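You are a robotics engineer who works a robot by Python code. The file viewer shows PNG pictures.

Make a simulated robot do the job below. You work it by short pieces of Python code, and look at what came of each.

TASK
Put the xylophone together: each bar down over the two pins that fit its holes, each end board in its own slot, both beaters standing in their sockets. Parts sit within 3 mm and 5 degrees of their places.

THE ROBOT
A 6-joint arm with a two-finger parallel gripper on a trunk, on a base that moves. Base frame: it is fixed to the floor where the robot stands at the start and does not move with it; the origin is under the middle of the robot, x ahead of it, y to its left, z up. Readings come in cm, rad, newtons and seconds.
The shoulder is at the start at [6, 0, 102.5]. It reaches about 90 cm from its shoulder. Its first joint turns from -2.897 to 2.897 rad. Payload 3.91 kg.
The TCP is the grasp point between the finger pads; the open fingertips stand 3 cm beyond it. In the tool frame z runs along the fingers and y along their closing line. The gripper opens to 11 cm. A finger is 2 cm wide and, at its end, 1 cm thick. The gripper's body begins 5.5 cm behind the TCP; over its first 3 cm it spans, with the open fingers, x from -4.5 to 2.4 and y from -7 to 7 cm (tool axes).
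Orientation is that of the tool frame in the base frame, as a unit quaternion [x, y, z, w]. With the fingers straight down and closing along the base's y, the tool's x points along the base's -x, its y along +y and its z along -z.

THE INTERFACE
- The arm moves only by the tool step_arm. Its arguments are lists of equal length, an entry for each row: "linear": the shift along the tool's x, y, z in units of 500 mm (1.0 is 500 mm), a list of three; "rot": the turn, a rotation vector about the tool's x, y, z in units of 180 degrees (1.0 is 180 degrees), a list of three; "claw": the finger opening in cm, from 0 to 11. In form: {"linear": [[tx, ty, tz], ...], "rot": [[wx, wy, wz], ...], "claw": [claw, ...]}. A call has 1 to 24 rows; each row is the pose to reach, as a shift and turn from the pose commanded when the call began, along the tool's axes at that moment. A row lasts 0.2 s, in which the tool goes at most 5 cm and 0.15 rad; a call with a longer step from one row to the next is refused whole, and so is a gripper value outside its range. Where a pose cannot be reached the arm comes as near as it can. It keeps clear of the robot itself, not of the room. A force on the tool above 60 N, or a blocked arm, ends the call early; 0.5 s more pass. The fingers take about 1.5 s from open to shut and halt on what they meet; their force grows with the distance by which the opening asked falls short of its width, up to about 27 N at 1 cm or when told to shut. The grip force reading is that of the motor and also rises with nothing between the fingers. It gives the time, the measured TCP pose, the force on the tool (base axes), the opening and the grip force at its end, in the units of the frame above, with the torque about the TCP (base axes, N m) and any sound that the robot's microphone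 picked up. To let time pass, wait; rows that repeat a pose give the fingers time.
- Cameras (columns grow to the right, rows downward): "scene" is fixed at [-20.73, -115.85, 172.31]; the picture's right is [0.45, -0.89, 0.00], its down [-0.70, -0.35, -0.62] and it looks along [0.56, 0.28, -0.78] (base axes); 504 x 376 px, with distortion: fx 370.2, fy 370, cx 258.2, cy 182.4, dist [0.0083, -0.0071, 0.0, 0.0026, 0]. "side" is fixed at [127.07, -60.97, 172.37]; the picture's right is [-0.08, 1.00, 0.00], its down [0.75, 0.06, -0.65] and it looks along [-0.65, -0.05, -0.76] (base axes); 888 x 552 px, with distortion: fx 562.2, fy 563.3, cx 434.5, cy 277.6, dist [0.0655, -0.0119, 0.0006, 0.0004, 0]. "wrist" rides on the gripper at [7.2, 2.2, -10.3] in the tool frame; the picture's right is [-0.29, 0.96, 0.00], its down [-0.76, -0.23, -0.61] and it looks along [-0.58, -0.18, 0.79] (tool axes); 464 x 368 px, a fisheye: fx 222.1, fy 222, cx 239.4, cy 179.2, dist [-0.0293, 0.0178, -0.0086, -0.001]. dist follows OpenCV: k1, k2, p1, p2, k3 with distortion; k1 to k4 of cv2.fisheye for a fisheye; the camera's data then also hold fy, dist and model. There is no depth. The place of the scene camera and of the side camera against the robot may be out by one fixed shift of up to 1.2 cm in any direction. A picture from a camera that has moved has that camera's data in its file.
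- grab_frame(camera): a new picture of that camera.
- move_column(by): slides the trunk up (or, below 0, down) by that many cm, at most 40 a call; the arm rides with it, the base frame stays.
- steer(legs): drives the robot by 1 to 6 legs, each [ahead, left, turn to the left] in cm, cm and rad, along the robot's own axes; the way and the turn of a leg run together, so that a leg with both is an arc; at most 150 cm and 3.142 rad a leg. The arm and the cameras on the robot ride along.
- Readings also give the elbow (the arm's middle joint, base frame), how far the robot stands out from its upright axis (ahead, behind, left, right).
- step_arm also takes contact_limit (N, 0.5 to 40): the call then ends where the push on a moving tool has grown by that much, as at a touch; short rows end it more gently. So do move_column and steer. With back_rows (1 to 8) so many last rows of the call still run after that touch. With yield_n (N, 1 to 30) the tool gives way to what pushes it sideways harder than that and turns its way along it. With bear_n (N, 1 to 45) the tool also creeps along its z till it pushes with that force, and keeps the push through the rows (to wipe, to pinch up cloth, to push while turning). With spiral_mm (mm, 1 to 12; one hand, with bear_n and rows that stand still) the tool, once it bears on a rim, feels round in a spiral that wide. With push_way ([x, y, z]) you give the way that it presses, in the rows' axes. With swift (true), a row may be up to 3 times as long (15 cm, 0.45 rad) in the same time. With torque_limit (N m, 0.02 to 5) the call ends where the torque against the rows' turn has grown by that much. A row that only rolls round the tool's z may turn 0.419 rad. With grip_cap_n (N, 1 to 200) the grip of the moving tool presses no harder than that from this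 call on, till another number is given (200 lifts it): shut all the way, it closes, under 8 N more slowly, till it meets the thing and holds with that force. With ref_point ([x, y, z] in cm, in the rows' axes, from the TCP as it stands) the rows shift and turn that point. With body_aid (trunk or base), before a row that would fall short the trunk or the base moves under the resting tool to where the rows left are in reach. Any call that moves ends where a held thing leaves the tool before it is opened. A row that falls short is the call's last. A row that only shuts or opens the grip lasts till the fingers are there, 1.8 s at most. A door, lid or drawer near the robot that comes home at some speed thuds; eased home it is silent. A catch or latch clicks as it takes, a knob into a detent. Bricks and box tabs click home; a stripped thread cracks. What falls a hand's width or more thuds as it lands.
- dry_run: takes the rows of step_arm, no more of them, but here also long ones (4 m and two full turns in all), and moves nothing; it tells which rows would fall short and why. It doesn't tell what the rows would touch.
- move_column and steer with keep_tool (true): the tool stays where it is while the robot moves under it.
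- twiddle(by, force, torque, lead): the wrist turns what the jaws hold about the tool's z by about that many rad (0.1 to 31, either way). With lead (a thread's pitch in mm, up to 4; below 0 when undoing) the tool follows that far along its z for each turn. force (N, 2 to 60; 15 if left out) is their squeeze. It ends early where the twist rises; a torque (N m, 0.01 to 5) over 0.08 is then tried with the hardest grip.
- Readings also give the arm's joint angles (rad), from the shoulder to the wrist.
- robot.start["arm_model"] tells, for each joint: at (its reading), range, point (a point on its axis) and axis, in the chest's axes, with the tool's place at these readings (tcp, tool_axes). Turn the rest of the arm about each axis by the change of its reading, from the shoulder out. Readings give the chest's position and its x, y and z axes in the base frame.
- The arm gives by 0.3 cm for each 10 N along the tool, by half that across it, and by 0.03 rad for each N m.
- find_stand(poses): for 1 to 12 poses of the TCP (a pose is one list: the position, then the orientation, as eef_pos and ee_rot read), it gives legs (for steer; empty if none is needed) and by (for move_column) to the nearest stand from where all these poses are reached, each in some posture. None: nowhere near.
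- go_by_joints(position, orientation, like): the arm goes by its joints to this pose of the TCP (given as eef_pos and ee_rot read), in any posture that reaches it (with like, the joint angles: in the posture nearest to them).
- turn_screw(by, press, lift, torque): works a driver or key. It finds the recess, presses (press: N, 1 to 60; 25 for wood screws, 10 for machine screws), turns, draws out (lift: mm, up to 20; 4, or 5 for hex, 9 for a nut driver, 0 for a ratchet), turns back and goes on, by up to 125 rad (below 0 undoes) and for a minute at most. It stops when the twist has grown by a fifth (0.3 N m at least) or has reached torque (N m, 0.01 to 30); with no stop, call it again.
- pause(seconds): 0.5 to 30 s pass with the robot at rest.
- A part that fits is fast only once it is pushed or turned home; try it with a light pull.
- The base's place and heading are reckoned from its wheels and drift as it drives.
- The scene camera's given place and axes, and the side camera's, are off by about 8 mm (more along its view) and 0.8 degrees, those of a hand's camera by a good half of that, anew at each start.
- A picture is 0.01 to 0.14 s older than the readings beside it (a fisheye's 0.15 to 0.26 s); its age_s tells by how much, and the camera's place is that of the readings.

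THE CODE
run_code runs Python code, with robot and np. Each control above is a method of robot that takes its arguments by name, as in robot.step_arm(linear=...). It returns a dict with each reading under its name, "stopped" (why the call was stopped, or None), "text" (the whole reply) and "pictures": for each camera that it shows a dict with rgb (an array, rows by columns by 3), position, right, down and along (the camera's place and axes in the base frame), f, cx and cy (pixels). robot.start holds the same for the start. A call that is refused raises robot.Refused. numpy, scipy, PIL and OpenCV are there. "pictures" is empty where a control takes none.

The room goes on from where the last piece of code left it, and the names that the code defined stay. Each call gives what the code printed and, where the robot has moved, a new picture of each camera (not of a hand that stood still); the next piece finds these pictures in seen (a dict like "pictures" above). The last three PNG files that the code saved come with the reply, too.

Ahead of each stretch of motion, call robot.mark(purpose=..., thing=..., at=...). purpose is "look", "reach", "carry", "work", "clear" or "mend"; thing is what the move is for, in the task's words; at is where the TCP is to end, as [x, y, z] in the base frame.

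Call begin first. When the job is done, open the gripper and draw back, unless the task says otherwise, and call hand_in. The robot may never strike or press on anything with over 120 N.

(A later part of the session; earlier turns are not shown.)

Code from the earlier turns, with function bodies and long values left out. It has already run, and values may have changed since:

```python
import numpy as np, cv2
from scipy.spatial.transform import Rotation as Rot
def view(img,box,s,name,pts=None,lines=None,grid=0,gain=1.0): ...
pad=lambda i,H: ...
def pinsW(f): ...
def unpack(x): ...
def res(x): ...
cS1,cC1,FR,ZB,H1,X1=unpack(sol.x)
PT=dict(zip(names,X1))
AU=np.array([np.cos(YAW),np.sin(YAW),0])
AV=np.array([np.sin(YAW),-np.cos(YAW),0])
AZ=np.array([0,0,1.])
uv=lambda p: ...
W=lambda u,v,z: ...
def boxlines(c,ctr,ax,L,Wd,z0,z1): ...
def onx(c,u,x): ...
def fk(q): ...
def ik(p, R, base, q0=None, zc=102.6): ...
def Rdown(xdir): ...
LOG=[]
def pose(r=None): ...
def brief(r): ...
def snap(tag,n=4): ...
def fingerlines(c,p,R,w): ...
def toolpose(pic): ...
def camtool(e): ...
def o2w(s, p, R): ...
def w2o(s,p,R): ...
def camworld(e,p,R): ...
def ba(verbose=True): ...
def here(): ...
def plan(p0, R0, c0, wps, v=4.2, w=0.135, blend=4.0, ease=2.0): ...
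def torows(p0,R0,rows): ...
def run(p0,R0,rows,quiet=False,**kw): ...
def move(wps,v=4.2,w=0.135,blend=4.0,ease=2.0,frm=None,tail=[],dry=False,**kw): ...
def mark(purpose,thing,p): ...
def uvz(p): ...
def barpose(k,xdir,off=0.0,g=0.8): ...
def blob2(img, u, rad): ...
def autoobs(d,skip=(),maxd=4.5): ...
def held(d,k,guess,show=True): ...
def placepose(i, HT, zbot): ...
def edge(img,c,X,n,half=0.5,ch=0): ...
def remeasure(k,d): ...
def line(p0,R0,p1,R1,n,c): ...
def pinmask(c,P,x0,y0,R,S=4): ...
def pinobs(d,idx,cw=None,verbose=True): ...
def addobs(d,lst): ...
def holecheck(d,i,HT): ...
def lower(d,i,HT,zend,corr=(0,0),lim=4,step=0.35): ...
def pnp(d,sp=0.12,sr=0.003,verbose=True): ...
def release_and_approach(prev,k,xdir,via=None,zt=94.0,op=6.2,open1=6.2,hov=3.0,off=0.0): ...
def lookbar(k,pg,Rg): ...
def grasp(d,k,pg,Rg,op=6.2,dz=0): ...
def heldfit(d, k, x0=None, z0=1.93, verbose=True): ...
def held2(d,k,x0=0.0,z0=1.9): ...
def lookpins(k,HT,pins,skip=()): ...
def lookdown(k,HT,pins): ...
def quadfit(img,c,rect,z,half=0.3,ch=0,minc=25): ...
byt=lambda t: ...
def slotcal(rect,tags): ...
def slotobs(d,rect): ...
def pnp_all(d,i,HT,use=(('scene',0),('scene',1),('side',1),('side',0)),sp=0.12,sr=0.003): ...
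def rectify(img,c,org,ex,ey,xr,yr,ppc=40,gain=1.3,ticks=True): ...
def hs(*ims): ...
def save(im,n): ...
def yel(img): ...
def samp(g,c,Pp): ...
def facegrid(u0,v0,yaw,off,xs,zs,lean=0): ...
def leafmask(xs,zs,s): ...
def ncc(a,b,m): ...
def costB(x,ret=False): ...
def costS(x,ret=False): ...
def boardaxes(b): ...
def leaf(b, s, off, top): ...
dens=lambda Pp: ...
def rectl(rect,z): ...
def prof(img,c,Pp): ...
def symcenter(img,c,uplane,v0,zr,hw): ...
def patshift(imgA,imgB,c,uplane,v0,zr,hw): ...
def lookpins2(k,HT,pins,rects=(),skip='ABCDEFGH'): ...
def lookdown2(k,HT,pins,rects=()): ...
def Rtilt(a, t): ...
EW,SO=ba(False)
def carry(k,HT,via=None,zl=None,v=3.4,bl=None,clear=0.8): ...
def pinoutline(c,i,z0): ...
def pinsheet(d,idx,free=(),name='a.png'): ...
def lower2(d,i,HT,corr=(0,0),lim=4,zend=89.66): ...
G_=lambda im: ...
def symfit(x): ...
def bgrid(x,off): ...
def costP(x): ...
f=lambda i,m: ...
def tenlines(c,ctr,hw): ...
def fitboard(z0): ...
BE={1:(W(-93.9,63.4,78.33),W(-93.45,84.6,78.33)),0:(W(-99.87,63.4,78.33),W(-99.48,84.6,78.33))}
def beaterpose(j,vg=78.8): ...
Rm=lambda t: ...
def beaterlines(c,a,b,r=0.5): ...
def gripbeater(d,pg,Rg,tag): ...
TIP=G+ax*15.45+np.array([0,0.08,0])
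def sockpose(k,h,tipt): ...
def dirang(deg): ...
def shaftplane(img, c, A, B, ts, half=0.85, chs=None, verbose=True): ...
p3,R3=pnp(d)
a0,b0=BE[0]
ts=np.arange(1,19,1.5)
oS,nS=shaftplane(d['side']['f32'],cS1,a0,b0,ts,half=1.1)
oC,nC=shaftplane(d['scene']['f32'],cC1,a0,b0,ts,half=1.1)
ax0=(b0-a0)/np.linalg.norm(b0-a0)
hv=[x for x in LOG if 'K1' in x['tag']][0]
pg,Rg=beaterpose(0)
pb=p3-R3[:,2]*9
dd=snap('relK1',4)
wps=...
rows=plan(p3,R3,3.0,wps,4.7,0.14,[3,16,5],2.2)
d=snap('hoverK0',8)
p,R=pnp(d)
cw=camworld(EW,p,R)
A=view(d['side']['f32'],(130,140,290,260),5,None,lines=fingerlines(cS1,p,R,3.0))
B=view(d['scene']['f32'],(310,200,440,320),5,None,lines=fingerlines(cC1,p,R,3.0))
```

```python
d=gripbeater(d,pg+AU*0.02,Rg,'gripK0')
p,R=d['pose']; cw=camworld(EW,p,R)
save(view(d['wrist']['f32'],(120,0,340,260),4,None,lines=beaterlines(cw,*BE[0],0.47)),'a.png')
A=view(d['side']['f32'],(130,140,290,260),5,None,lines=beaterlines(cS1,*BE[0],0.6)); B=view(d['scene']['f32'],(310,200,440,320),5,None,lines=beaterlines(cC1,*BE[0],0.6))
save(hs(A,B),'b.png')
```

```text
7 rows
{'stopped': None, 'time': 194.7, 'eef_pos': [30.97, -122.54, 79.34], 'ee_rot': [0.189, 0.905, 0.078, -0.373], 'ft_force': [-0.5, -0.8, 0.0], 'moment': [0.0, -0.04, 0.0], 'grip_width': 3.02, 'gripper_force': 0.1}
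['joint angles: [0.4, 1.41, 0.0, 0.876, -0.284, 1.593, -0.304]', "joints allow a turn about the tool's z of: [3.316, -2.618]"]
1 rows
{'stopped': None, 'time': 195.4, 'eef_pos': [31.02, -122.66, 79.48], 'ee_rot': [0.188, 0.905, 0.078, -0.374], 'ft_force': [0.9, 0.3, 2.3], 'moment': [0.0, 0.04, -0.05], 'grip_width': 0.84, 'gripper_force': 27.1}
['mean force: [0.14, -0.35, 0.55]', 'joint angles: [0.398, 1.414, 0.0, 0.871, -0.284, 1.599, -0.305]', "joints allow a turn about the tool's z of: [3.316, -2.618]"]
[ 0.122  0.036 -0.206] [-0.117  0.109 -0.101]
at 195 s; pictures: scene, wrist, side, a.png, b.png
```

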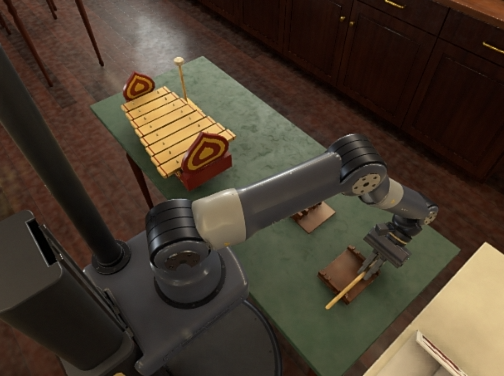

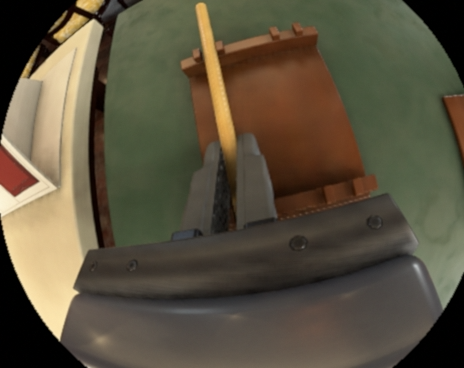

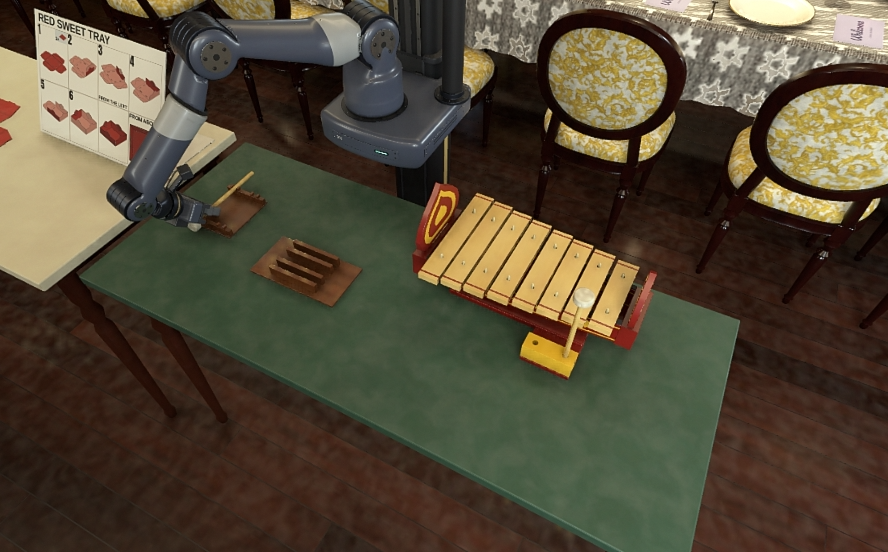

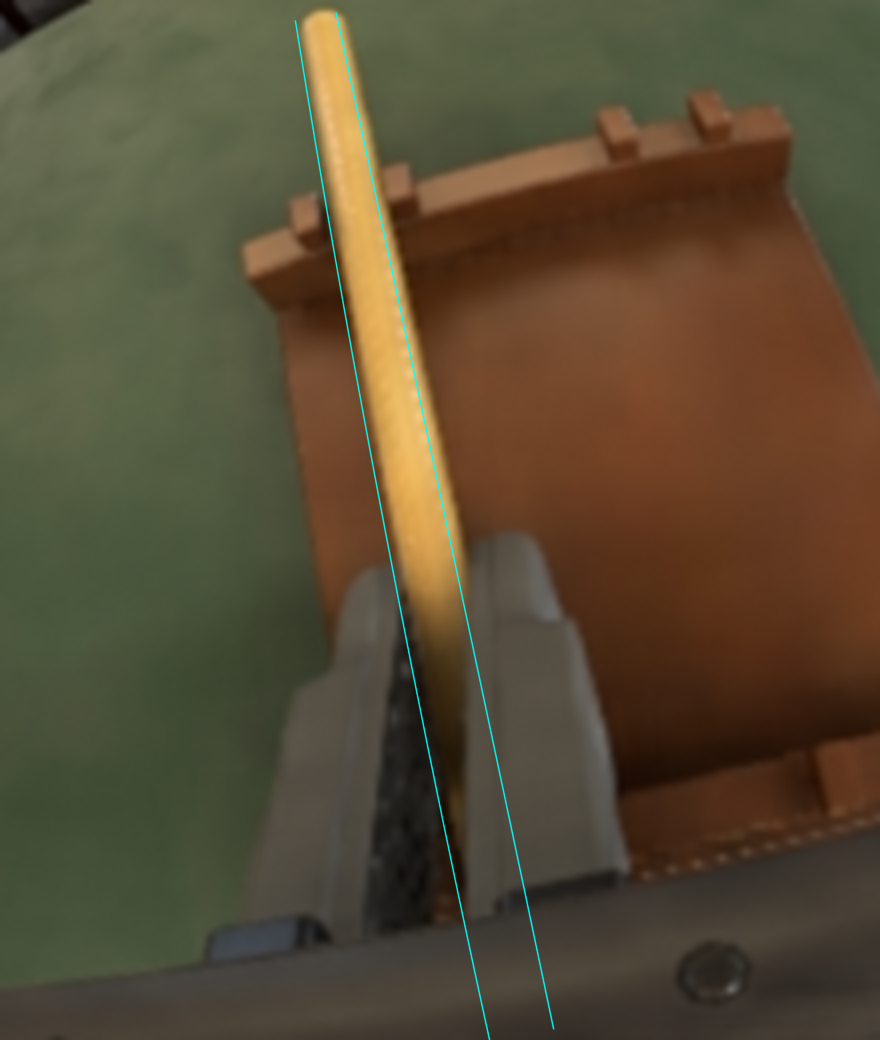

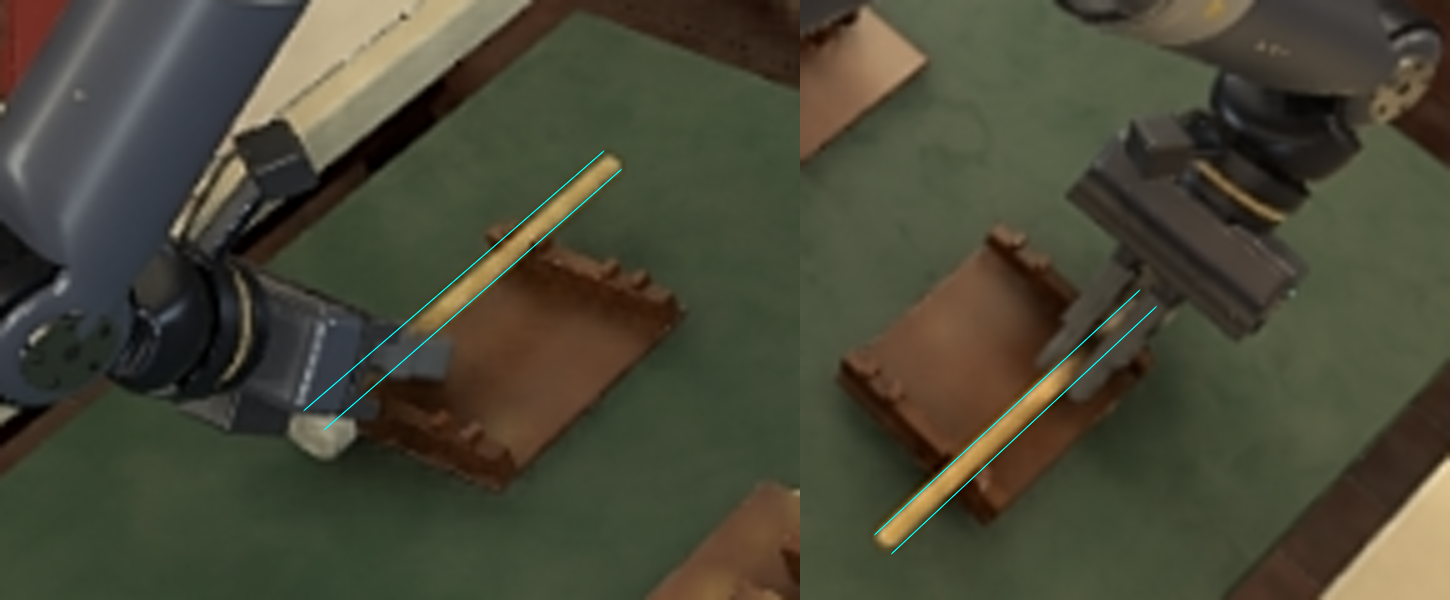

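```python
p1,R1=d['pose']
TIP0=R1.T@(BE[0][0]+AU*0.13-p1); print(TIP0,TIP, R1.T@(BE[0][0]-BE[0][1])/np.linalg.norm(BE[0][0]-BE[0][1]))
ph,Rh=sockpose('sock0',1.2,TIP0); print(uvz(ph))
wps=[(p1+AZ*5.5,R1,0),(W(-96,81.5,91.5),Rtilt(dirang(0),np.radians(-38)),0),
     (W(-61,87.5,106.5),Rtilt(dirang(25),np.radians(9)),0),
     (W(-24,80.6,105.5),Rtilt(dirang(55),np.radians(43)),0),
     (ph+AZ*3.5,Rh,0),(ph,Rh,0)]
lift=[(p1+AZ*h,R1,0) for h in (0.2,0.6,1.3)]
rows=plan(p1+AZ*1.3,R1,0,wps,4.4,0.135,[2,4,16,8,2],2.5)
print(len(rows),[tuple(float(x) for x in uvz(a[0]+a[1]@TIP0).round(1)) for a in rows])
print(robot.dry_run(**torows(p1,R1,rows[::2]+[rows[-1]]))['text'])
allrows=lift+rows
st=[(np.linalg.norm(b[0]-a[0]).round(2),round(Rot.from_matrix(a[1].T@b[1]).magnitude(),3)) for a,b in zip(allrows[:-1],allrows[1:])]; print(np.array(st).T)
```

```text
[11.074  0.015 12.362] [10.925  0.08  12.725] [0.708 0.002 0.706]
[-17.181  77.816  98.206]
25 [(-99.6, 63.4, 80.5), (-99.5, 63.4, 83.0), (-97.8, 64.2, 86.1), (-95.4, 65.3, 88.2), (-92.2, 66.4, 88.8), (-88.9, 67.6, 89.1), (-85.5, 68.9, 89.4), (-82.0, 70.5, 89.7), (-78.5, 72.1, 90.1), (-74.9, 73.8, 90.5), (-71.0, 75.4, 90.9), (-66.9, 76.8, 91.0), (-62.7, 77.9, 91.1), (-58.3, 78.9, 91.0), (-53.7, 79.6, 90.8), (-49.1, 80.0, 90.4), (-44.3, 80.2, 90.0), (-39.6, 80.4, 89.6), (-34.7, 80.5, 89.3), (-29.8, 80.6, 89.0), (-25.0, 80.4, 88.5), (-20.5, 79.7, 87.2), (-16.9, 78.5, 85.0), (-16.4, 78.3, 82.5), (-16.4, 78.3, 81.6)]
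every row is in reach
[[0.4   0.7   0.87  2.6   4.31  4.31  4.32  4.34  4.34  4.34  4.34  4.34  4.34  4.34  4.34  4.34  4.34  4.34  4.34  4.34  4.34  4.34  4.34  4.33  4.3   2.55
  0.87 ]
 [0.    0.    0.    0.003 0.056 0.079 0.099 0.104 0.104 0.104 0.104 0.103 0.102 0.1   0.099 0.097 0.094 0.092 0.091 0.091 0.091 0.089 0.078 0.054 0.025 0.003
  0.   ]]
at 195 s; pictures: scene, wrist, side
```

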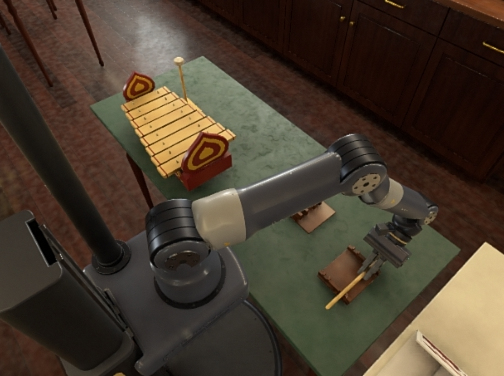

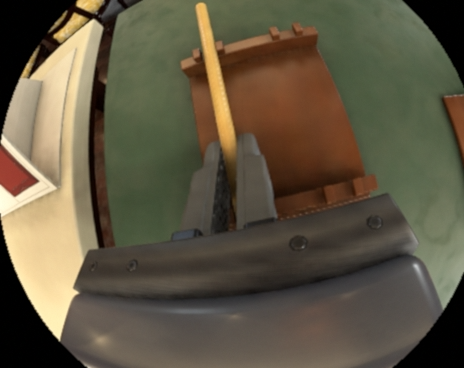

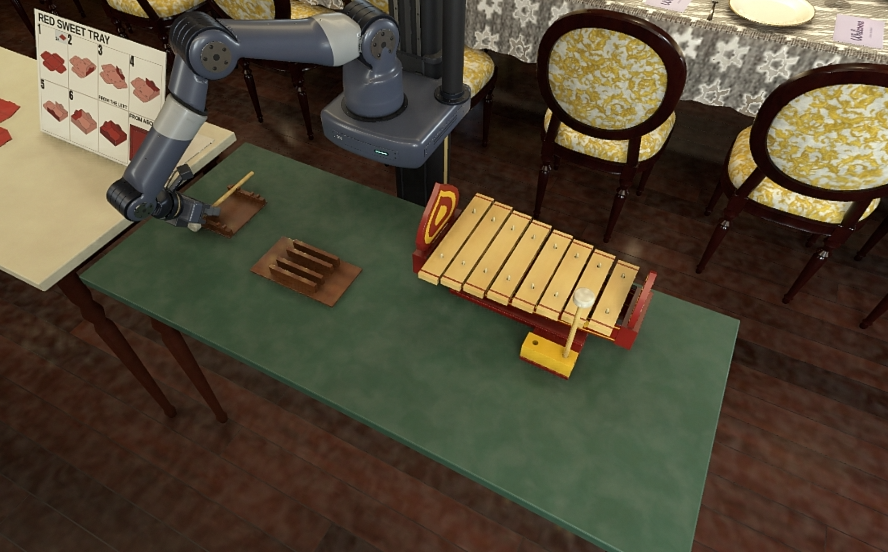

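```python
mark('carry','beater',ph-AZ*4.7)
r=run(p1,R1,[(p1+AZ*h,R1,0) for h in (0.2,0.6,1.2,2.0,3.0,4.0)])
if not r['stopped'] and r['grip_width']>0.6:
    rows=plan(p1+AZ*4,R1,0,wps[1:],4.4,0.135,[4,16,8,2],2.5); print(len(rows))
    r=run(p1+AZ*4,R1,rows)
d=snap('hovK0',8); p2,R2=pnp(d); print(uvz(p2),uvz(p2-ph),np.degrees(Rot.from_matrix(Rh@R2.T).as_rotvec()))
cw=camworld(EW,p2,R2); S=PT['sock0']
o1,n1=shaftplane(d['side']['f32'],cS1,S,S+AZ*20,np.arange(2,15,0.75))
o2,n2=shaftplane(d['wrist']['f32'],cw,S,S+AZ*20,np.arange(2,15,0.75),half=1.1)
A=rectify(d['side']['f32'],cS1,S,n1,AZ,(-3,3),(-3,24),30,1.0); B=rectify(d['wrist']['f32'],cw,S,n2,AZ,(-3,3),(-3,24),30,1.0)
for I in (A,B): cv2.line(I,(90,0),(90,I.shape[0]),(0,255,255),1)
save(hs(A,B,view(d['side']['f32'],(490,230,630,390),5,None)),'a.png')
A=rectify(d['side']['f32'],cS1,S,AU,AV,(-2,2),(-2,2),120,1.0); B=rectify(d['wrist']['f32'],cw,S,AU,AV,(-3,3),(-3,3),80,1.0)
cv2.circle(A,(240,240),66,(0,255,255),1); cv2.circle(B,(240,240),44,(0,255,255),1)
save(hs(A,B),'b.png')
```

```text
6 rows
{'stopped': None, 'time': 196.9, 'eef_pos': [30.98, -122.53, 83.38], 'ee_rot': [0.187, 0.905, 0.077, -0.374], 'ft_force': [-0.4, 0.4, -0.2], 'moment': [-0.03, 0.01, 0.02], 'grip_width': 0.83, 'gripper_force': 27.5}
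['joint angles: [0.4, 1.323, 0.0, 0.923, -0.284, 1.632, -0.316]', "joints allow a turn about the tool's z of: [3.316, -2.618]"]
25
25 rows
{'stopped': None, 'time': 203.6, 'eef_pos': [63.47, -47.29, 98.31], 'ee_rot': [-0.257, 0.888, 0.105, 0.367], 'ft_force': [0.0, 0.2, 0.1], 'moment': [-0.01, -0.02, 0.01], 'grip_width': 0.83, 'gripper_force': 26.8}
['joint angles: [-0.99, 0.976, 0.0, 1.124, -0.021, 0.257, 0.024]', "joints allow a turn about the tool's z of: [2.967, -2.967]"]
[-17.185  77.726  98.075] [-0.003 -0.09  -0.131] [ 0.088 -0.121 -0.108]
[-0.981  0.195  0.   ]
[[ 2.    2.75  3.5   4.25  5.    5.75  6.5   7.25  8.    8.75  9.5  10.25 11.   11.75 12.5  13.25 14.   14.75]
 [-0.09  0.    0.03  0.01  0.02  0.01 -0.01  0.   -0.02 -0.01 -0.24  0.03  0.01 -0.08  0.17  0.27 -0.27 -0.15]
 [ 0.76  0.99  0.99  0.93  0.88  0.91  0.94  0.95  0.93  0.95  0.99  1.04  1.05  0.87  1.3   1.05  1.07  1.02]]
[ 0.697 -0.717  0.   ]
[[ 2.    2.75  3.5   4.25  5.    5.75  6.5   7.25  8.    8.75  9.5  10.25 11.   11.75 12.5  13.25 14.   14.75]
 [ 0.04  0.06  0.06  0.21  0.06  0.05  0.06  0.05  0.06  0.06  0.05  0.05  0.05  0.05  0.06  0.02  0.06  0.06]
 [ 0.83  0.83  0.82  1.13  0.86  0.87  0.87  0.89  0.9   0.89  0.89  0.88  0.88  0.86  0.89  0.97  1.02  1.  ]]
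at 204 s; pictures: scene, wrist, side, a.png, b.png
```

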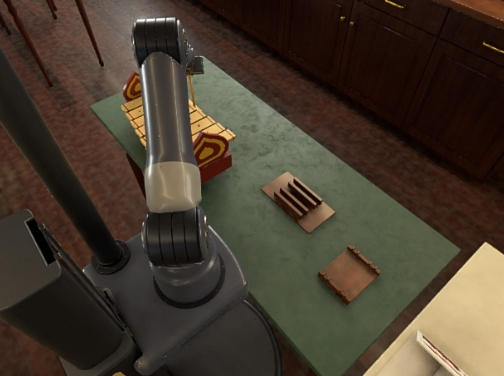

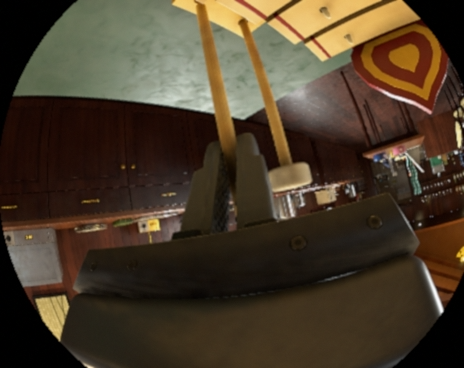

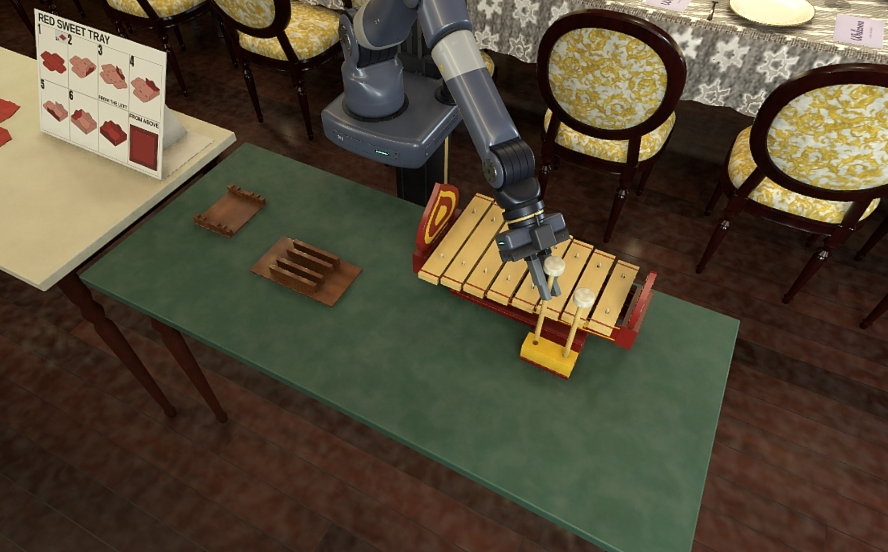

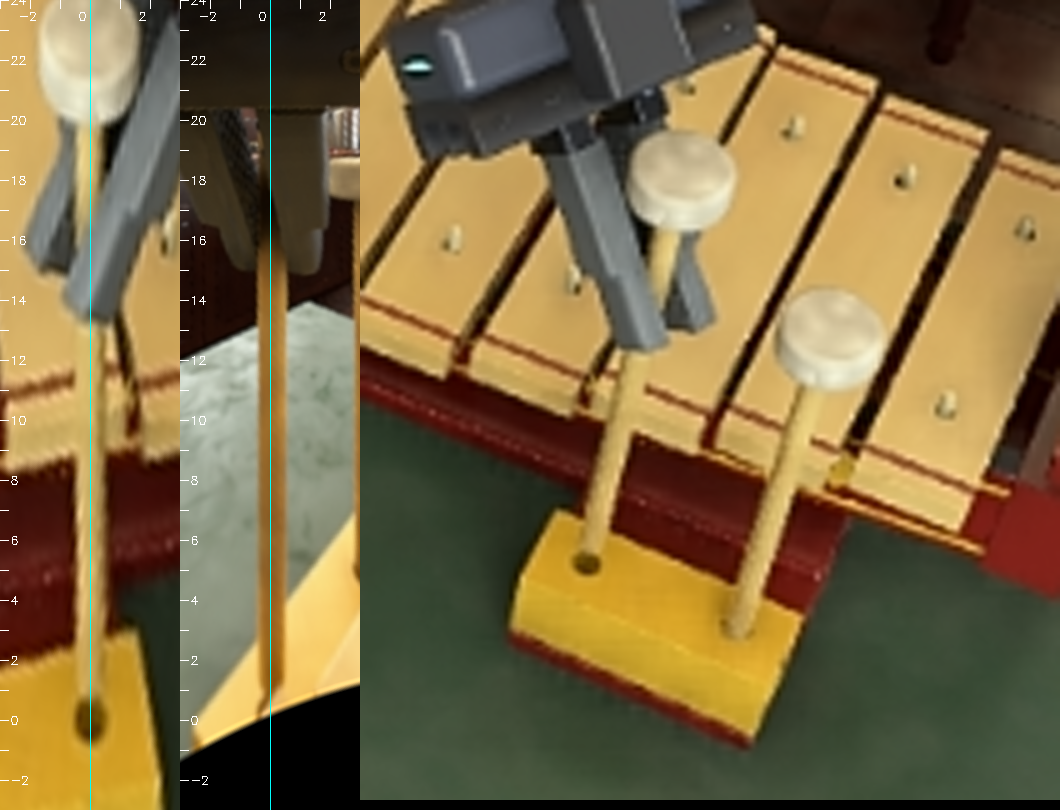

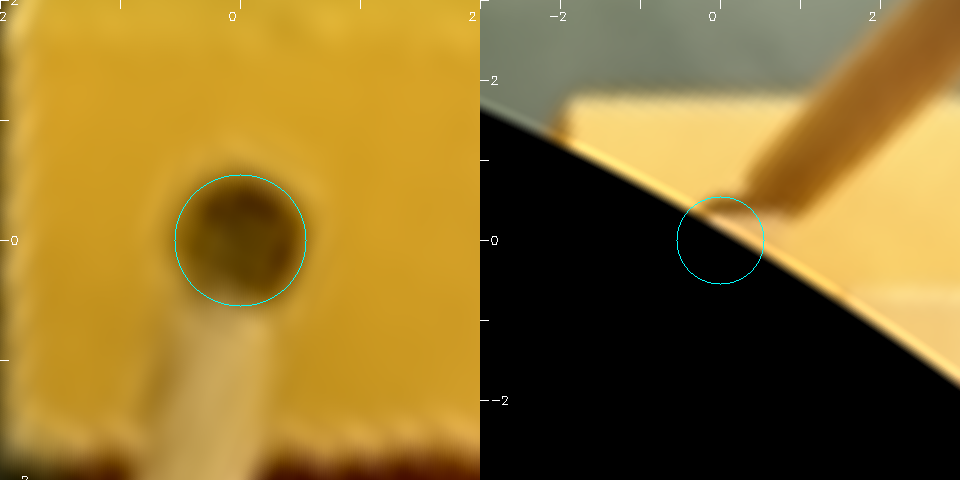

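```python
pc=p2+AV*0.04
mark('carry','beater',pc-AZ*4.6)
rows=line(p2,R2,pc-AZ*0.45,R2,2,0)+line(pc-AZ*0.45,R2,pc-AZ*5.1,R2,22,0)
r=run(p2,R2,rows,contact_limit=3)
d=snap('inK0',8); p3,R3=pnp(d); print(uvz(p3),uvz(p3-pc),np.degrees(Rot.from_matrix(R3@R2.T).as_rotvec()),'tip',uvz(p3+R3@TIP0-S))
cw=camworld(EW,p3,R3)
save(view(d['side']['f32'],(490,230,630,390),5,None),'a.png')
save(view(d['wrist']['f32'],(100,0,340,200),4,None),'b.png')
```

```text
24 rows
{'stopped': "stopped in row 24: the force on the tool changed by as much as was asked; the commanded pose now lies on the row's line, as far along as the tool got", 'time': 209.0, 'eef_pos': [63.34, -47.2, 93.43], 'ee_rot': [-0.257, 0.888, 0.105, 0.367], 'ft_force': [-0.1, 0.1, 0.8], 'moment': [-0.01, -0.04, 0.01], 'grip_width': 0.83, 'gripper_force': 26.0}
['joint angles: [-0.991, 1.058, 0.0, 1.129, -0.045, 0.171, 0.051]', "joints allow a turn about the tool's z of: [2.967, -3.142]", "stopped in row 24: the force on the tool changed by as much as was asked; the commanded pose now lies on the row's line, as far along as the tool got"]
[-17.177  77.598  93.374] [ 0.008 -0.168 -4.702] [-0.08  -0.174 -0.037] tip [-0.033 -0.185 -3.633]
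at 209 s; pictures: scene, wrist, side, a.png, b.png
```

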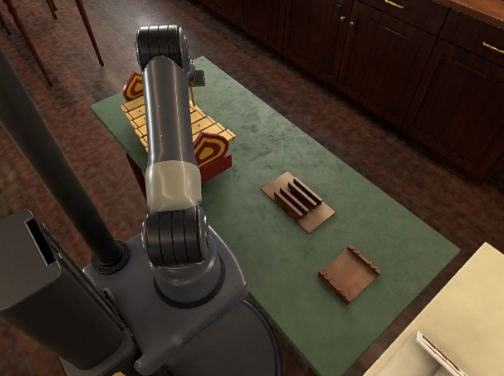

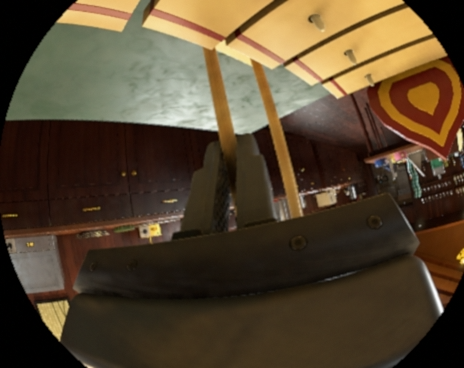

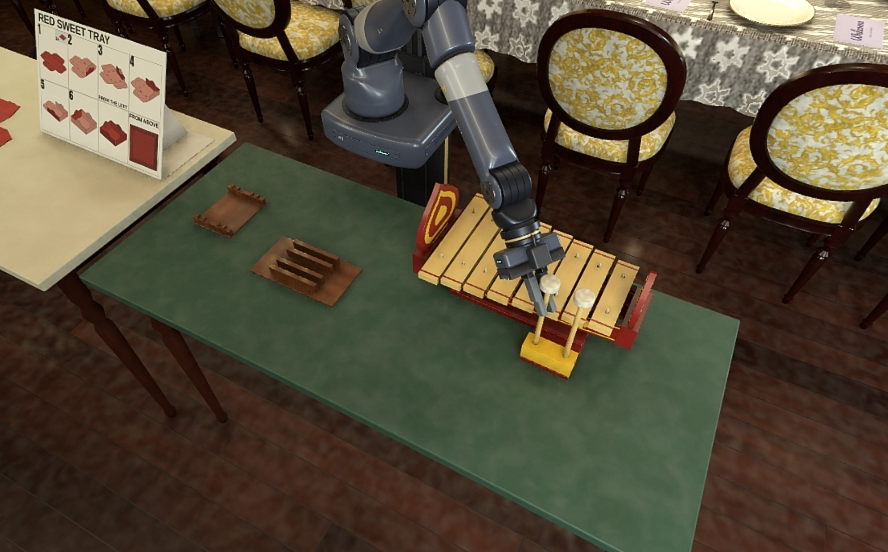

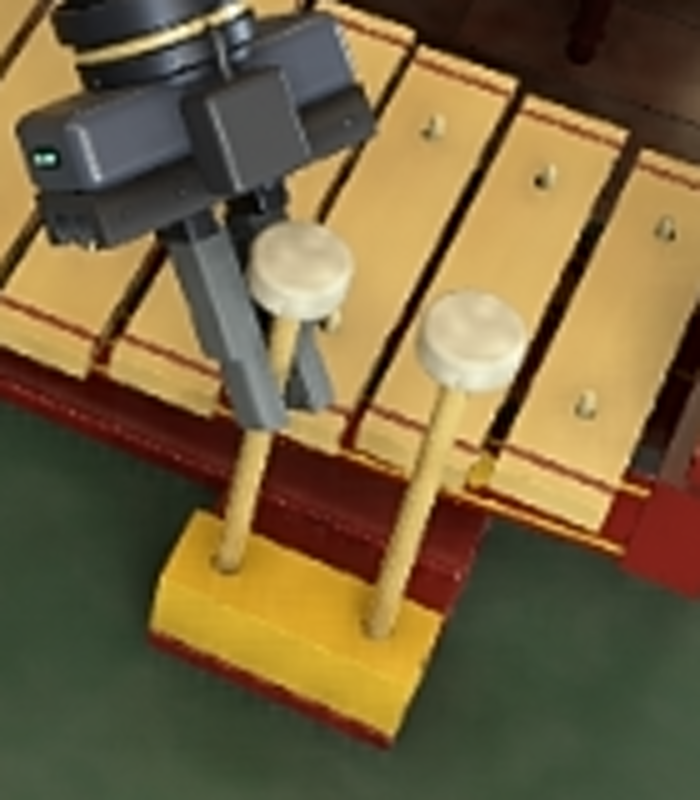

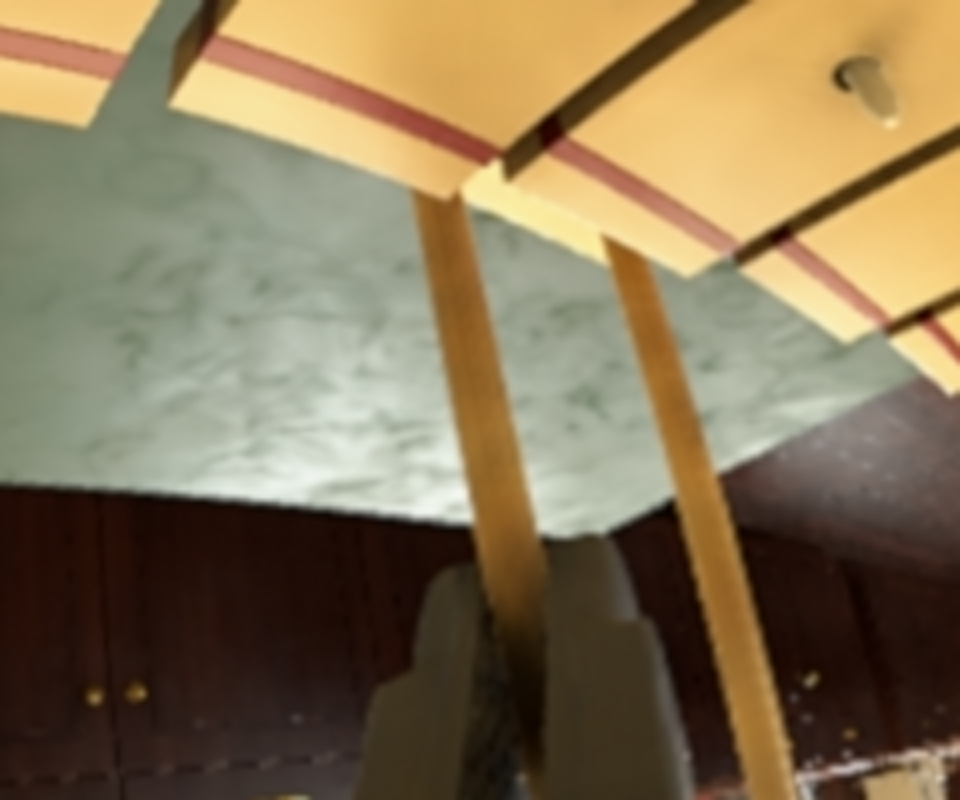

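```python
pb=p3-R3[:,2]*9; pe=W(-56,76,113); Re=Rtilt(dirang(30),np.radians(20))
mark('clear','beater',pe)
r=run(p3,R3,[(p3,R3,3.0)])
rows=plan(p3,R3,3.0,[(pb,R3,3.0),(W(-33,74,109),Rtilt(dirang(49),np.radians(37)),5.0),(pe,Re,8.0)],4.2,0.135,[3,8],2.5)
print(len(rows),[tuple(float(x) for x in uvz(a[0]).round(1)) for a in rows])
t=robot.dry_run(**torows(p3,R3,rows))['text']; print(t)
if 'every row is in reach' in t: r=run(p3,R3,rows)
d=snap('final',12)
save(view(d['side']['f32'],(400,170,680,390),4.5,None),'a.png')
save(view(d['scene']['f32'],(105,45,250,200),6,None),'b.png')
```

```text
1 rows
{'stopped': None, 'time': 209.9, 'eef_pos': [63.36, -47.23, 93.42], 'ee_rot': [-0.257, 0.888, 0.105, 0.367], 'ft_force': [0.3, -0.1, -0.6], 'moment': [-0.02, 0.0, 0.03], 'grip_width': 3.01, 'gripper_force': 0.1}
['mean force: [-0.21, 0.02, 0.19]', 'joint angles: [-0.991, 1.058, 0.0, 1.129, -0.044, 0.173, 0.049]', "joints allow a turn about the tool's z of: [2.967, -3.142]"]
14 [(-17.6, 77.3, 93.9), (-19.1, 76.4, 95.6), (-21.4, 74.9, 98.4), (-24.1, 74.1, 101.2), (-27.1, 74.1, 103.8), (-30.2, 74.1, 106.3), (-33.7, 74.2, 108.2), (-37.4, 74.4, 109.6), (-41.2, 74.7, 110.4), (-45.1, 75.1, 111.1), (-49.0, 75.4, 111.8), (-52.9, 75.7, 112.5), (-55.2, 75.9, 112.9), (-56.0, 76.0, 113.0)]
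every row is in reach
14 rows
{'stopped': None, 'time': 213.2, 'eef_pos': [45.62, -81.88, 113.28], 'ee_rot': [-0.046, 0.984, 0.01, 0.17], 'ft_force': [-0.8, -0.7, -0.6], 'moment': [0.01, -0.03, -0.01], 'grip_width': 8.25, 'gripper_force': 0.1}
['joint angles: [-0.494, 0.188, 0.0, 1.696, 0.014, 0.915, -0.026]', "joints allow a turn about the tool's z of: [2.967, -2.967]"]
at 213 s; pictures: scene, wrist, side, a.png, b.png
```

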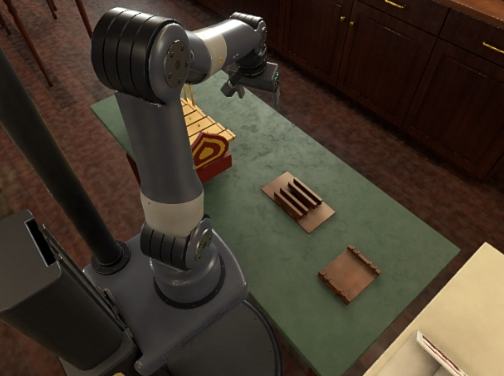

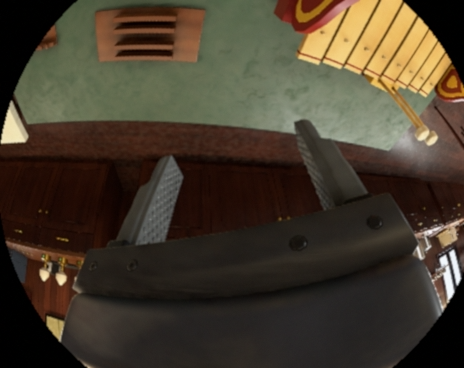

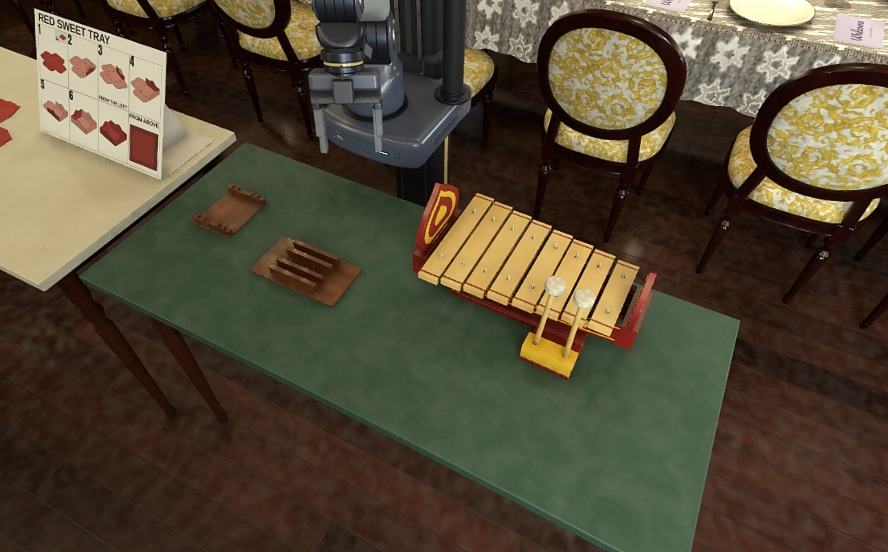

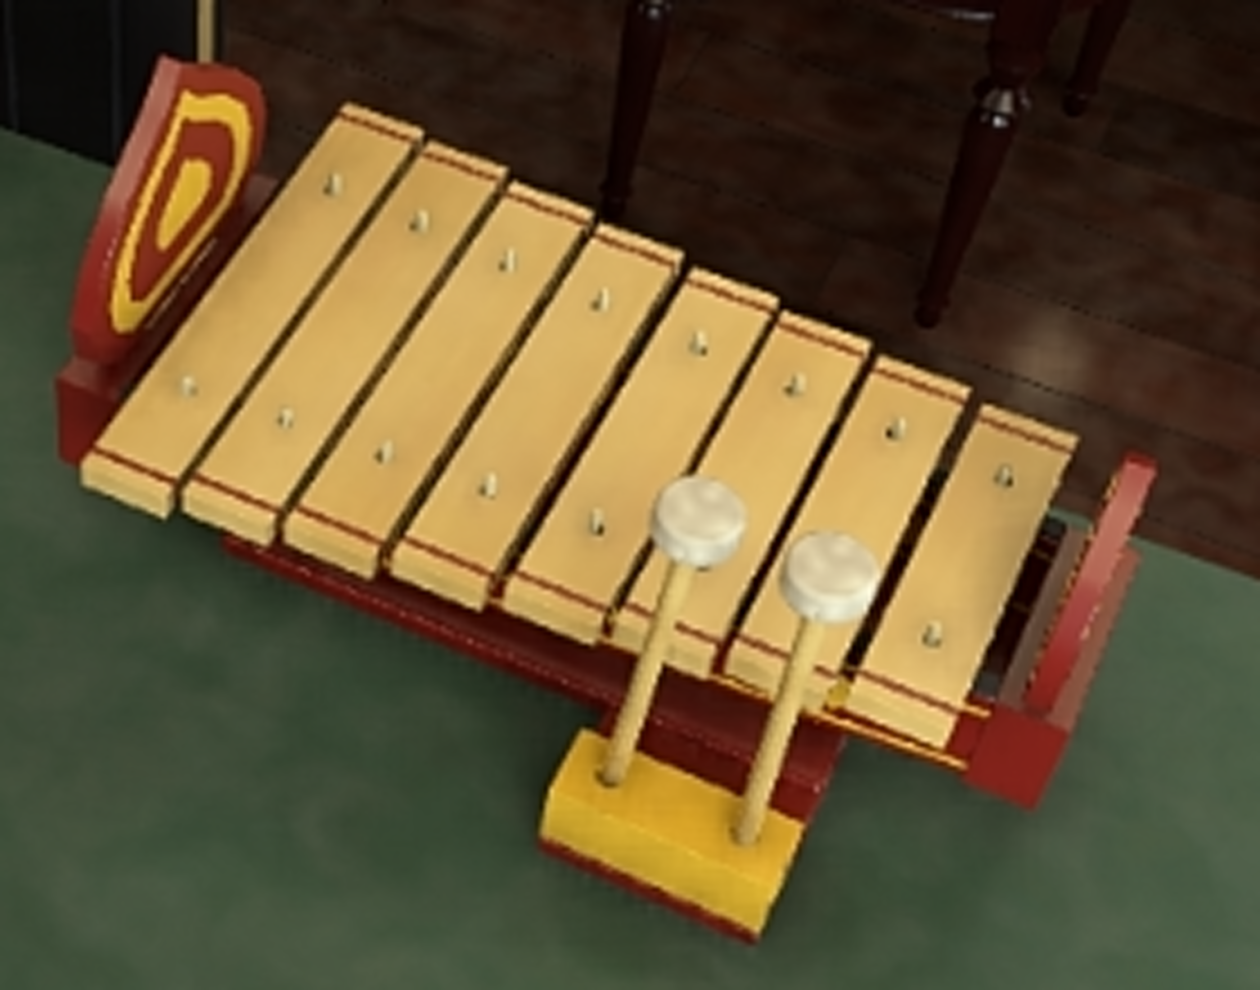

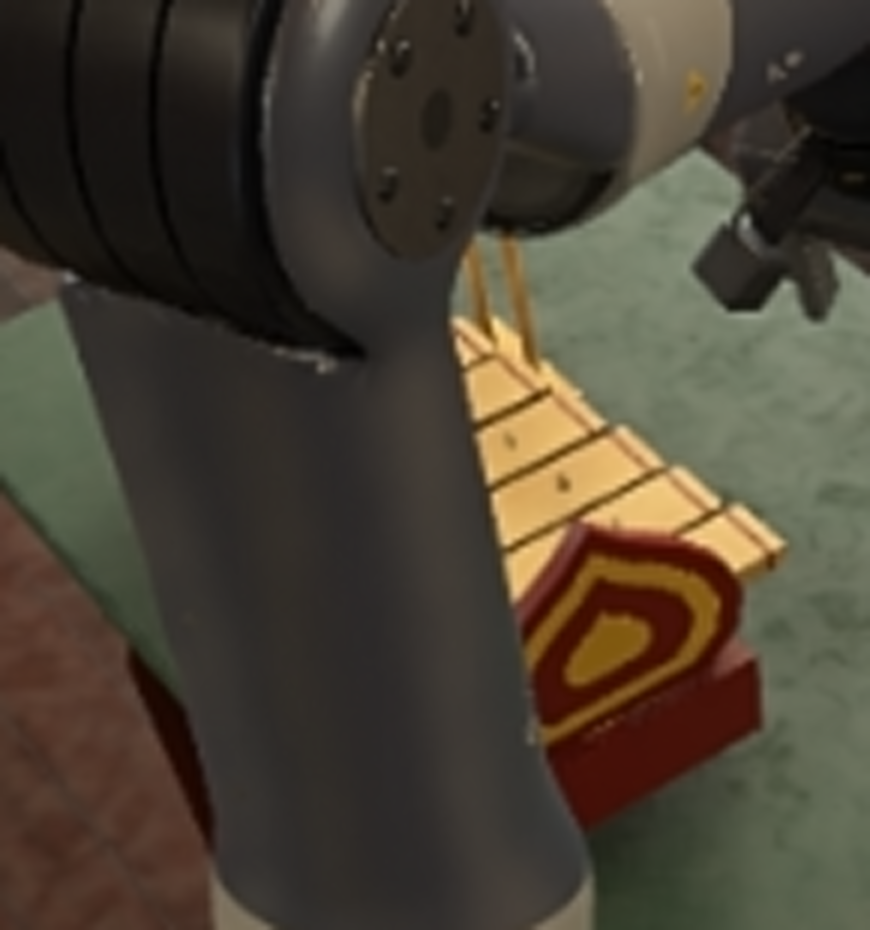

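```python
p,R=pnp(d); cw=camworld(EW,p,R)
ims=[]
for k in ('sock0','sock1'):
    S=PT[k]; res=[]
    for nm,c,ts,hf in (('side',cS1,np.arange(2,9,0.5),1.0),('wrist',cw,np.arange(7,15,0.5),1.3),('scene',cC1,np.arange(2.5,7.5,0.5),1.2)):
        o,n=shaftplane(d[nm]['f32'],c,S,S+AZ*20,ts,half=hf,verbose=False)
        print(k,nm,uvz(n),o[:,1].round(2))
        I=rectify(d[nm]['f32'],c,S,n,AZ,(-3,3),(-2,22),30,1.0); cv2.line(I,(90,0),(90,I.shape[0]),(0,255,255),1); ims.append(I)
save(hs(*ims),'a.png')
old=byt('relBB'); old=old[0] if isinstance(old,list) else old
h0=byt('hoverK1'); h0=h0[0] if isinstance(h0,list) else h0
a=h0['side']['f32']; b=d['side']['f32']; b=b*(a[400:500,300:500].mean((0,1))/b[400:500,300:500].mean((0,1)))
df=np.abs(a-b).max(2)
save(hs(view(b,(400,170,680,390),2.6,None),view(np.dstack([df*5]*3),(400,170,680,390),2.6,None)),'b.png')
save(view(d['wrist']['f32'],(270,0,464,160),6,None),'c.png')
```

```text
sock0 side [-0.981  0.195  0.   ] [-0.2  -0.23 -0.24 -0.26 -0.27 -0.3  -0.32 -0.34 -0.34 -0.3  -0.34 -0.3  -0.35 -0.35]
sock0 wrist [ 0.266 -0.964  0.   ] [0.39 0.4  0.37 0.33 0.35 0.38 0.4  0.39 0.11 0.1  0.37 0.38 0.39 0.37 0.38 0.09]
sock0 scene [ 0.451 -0.893  0.   ] [0.16 0.2  0.17 0.15 0.16 0.35 0.17 0.19 0.2  0.19]
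sock1 side [-0.995  0.101  0.   ] [-0.16  0.21 -0.03 -0.04 -0.02 -0.02 -0.02 -0.03 -0.03 -0.04 -0.06 -0.04 -0.05 -0.06]
sock1 wrist [ 0.235 -0.972  0.   ] [-0.04 -0.38 -0.07 -0.07 -0.08 -0.06 -0.09 -0.07 -0.38 -0.22 -0.21 -0.19 -0.18  0.06  0.01  0.06]
sock1 scene [ 0.43  -0.903  0.   ] [ 0.01 -0.03 -0.02 -0.02  0.44  0.41  0.38  0.16  0.06 -0.04]
at 213 s; pictures: a.png, b.png, c.png
```

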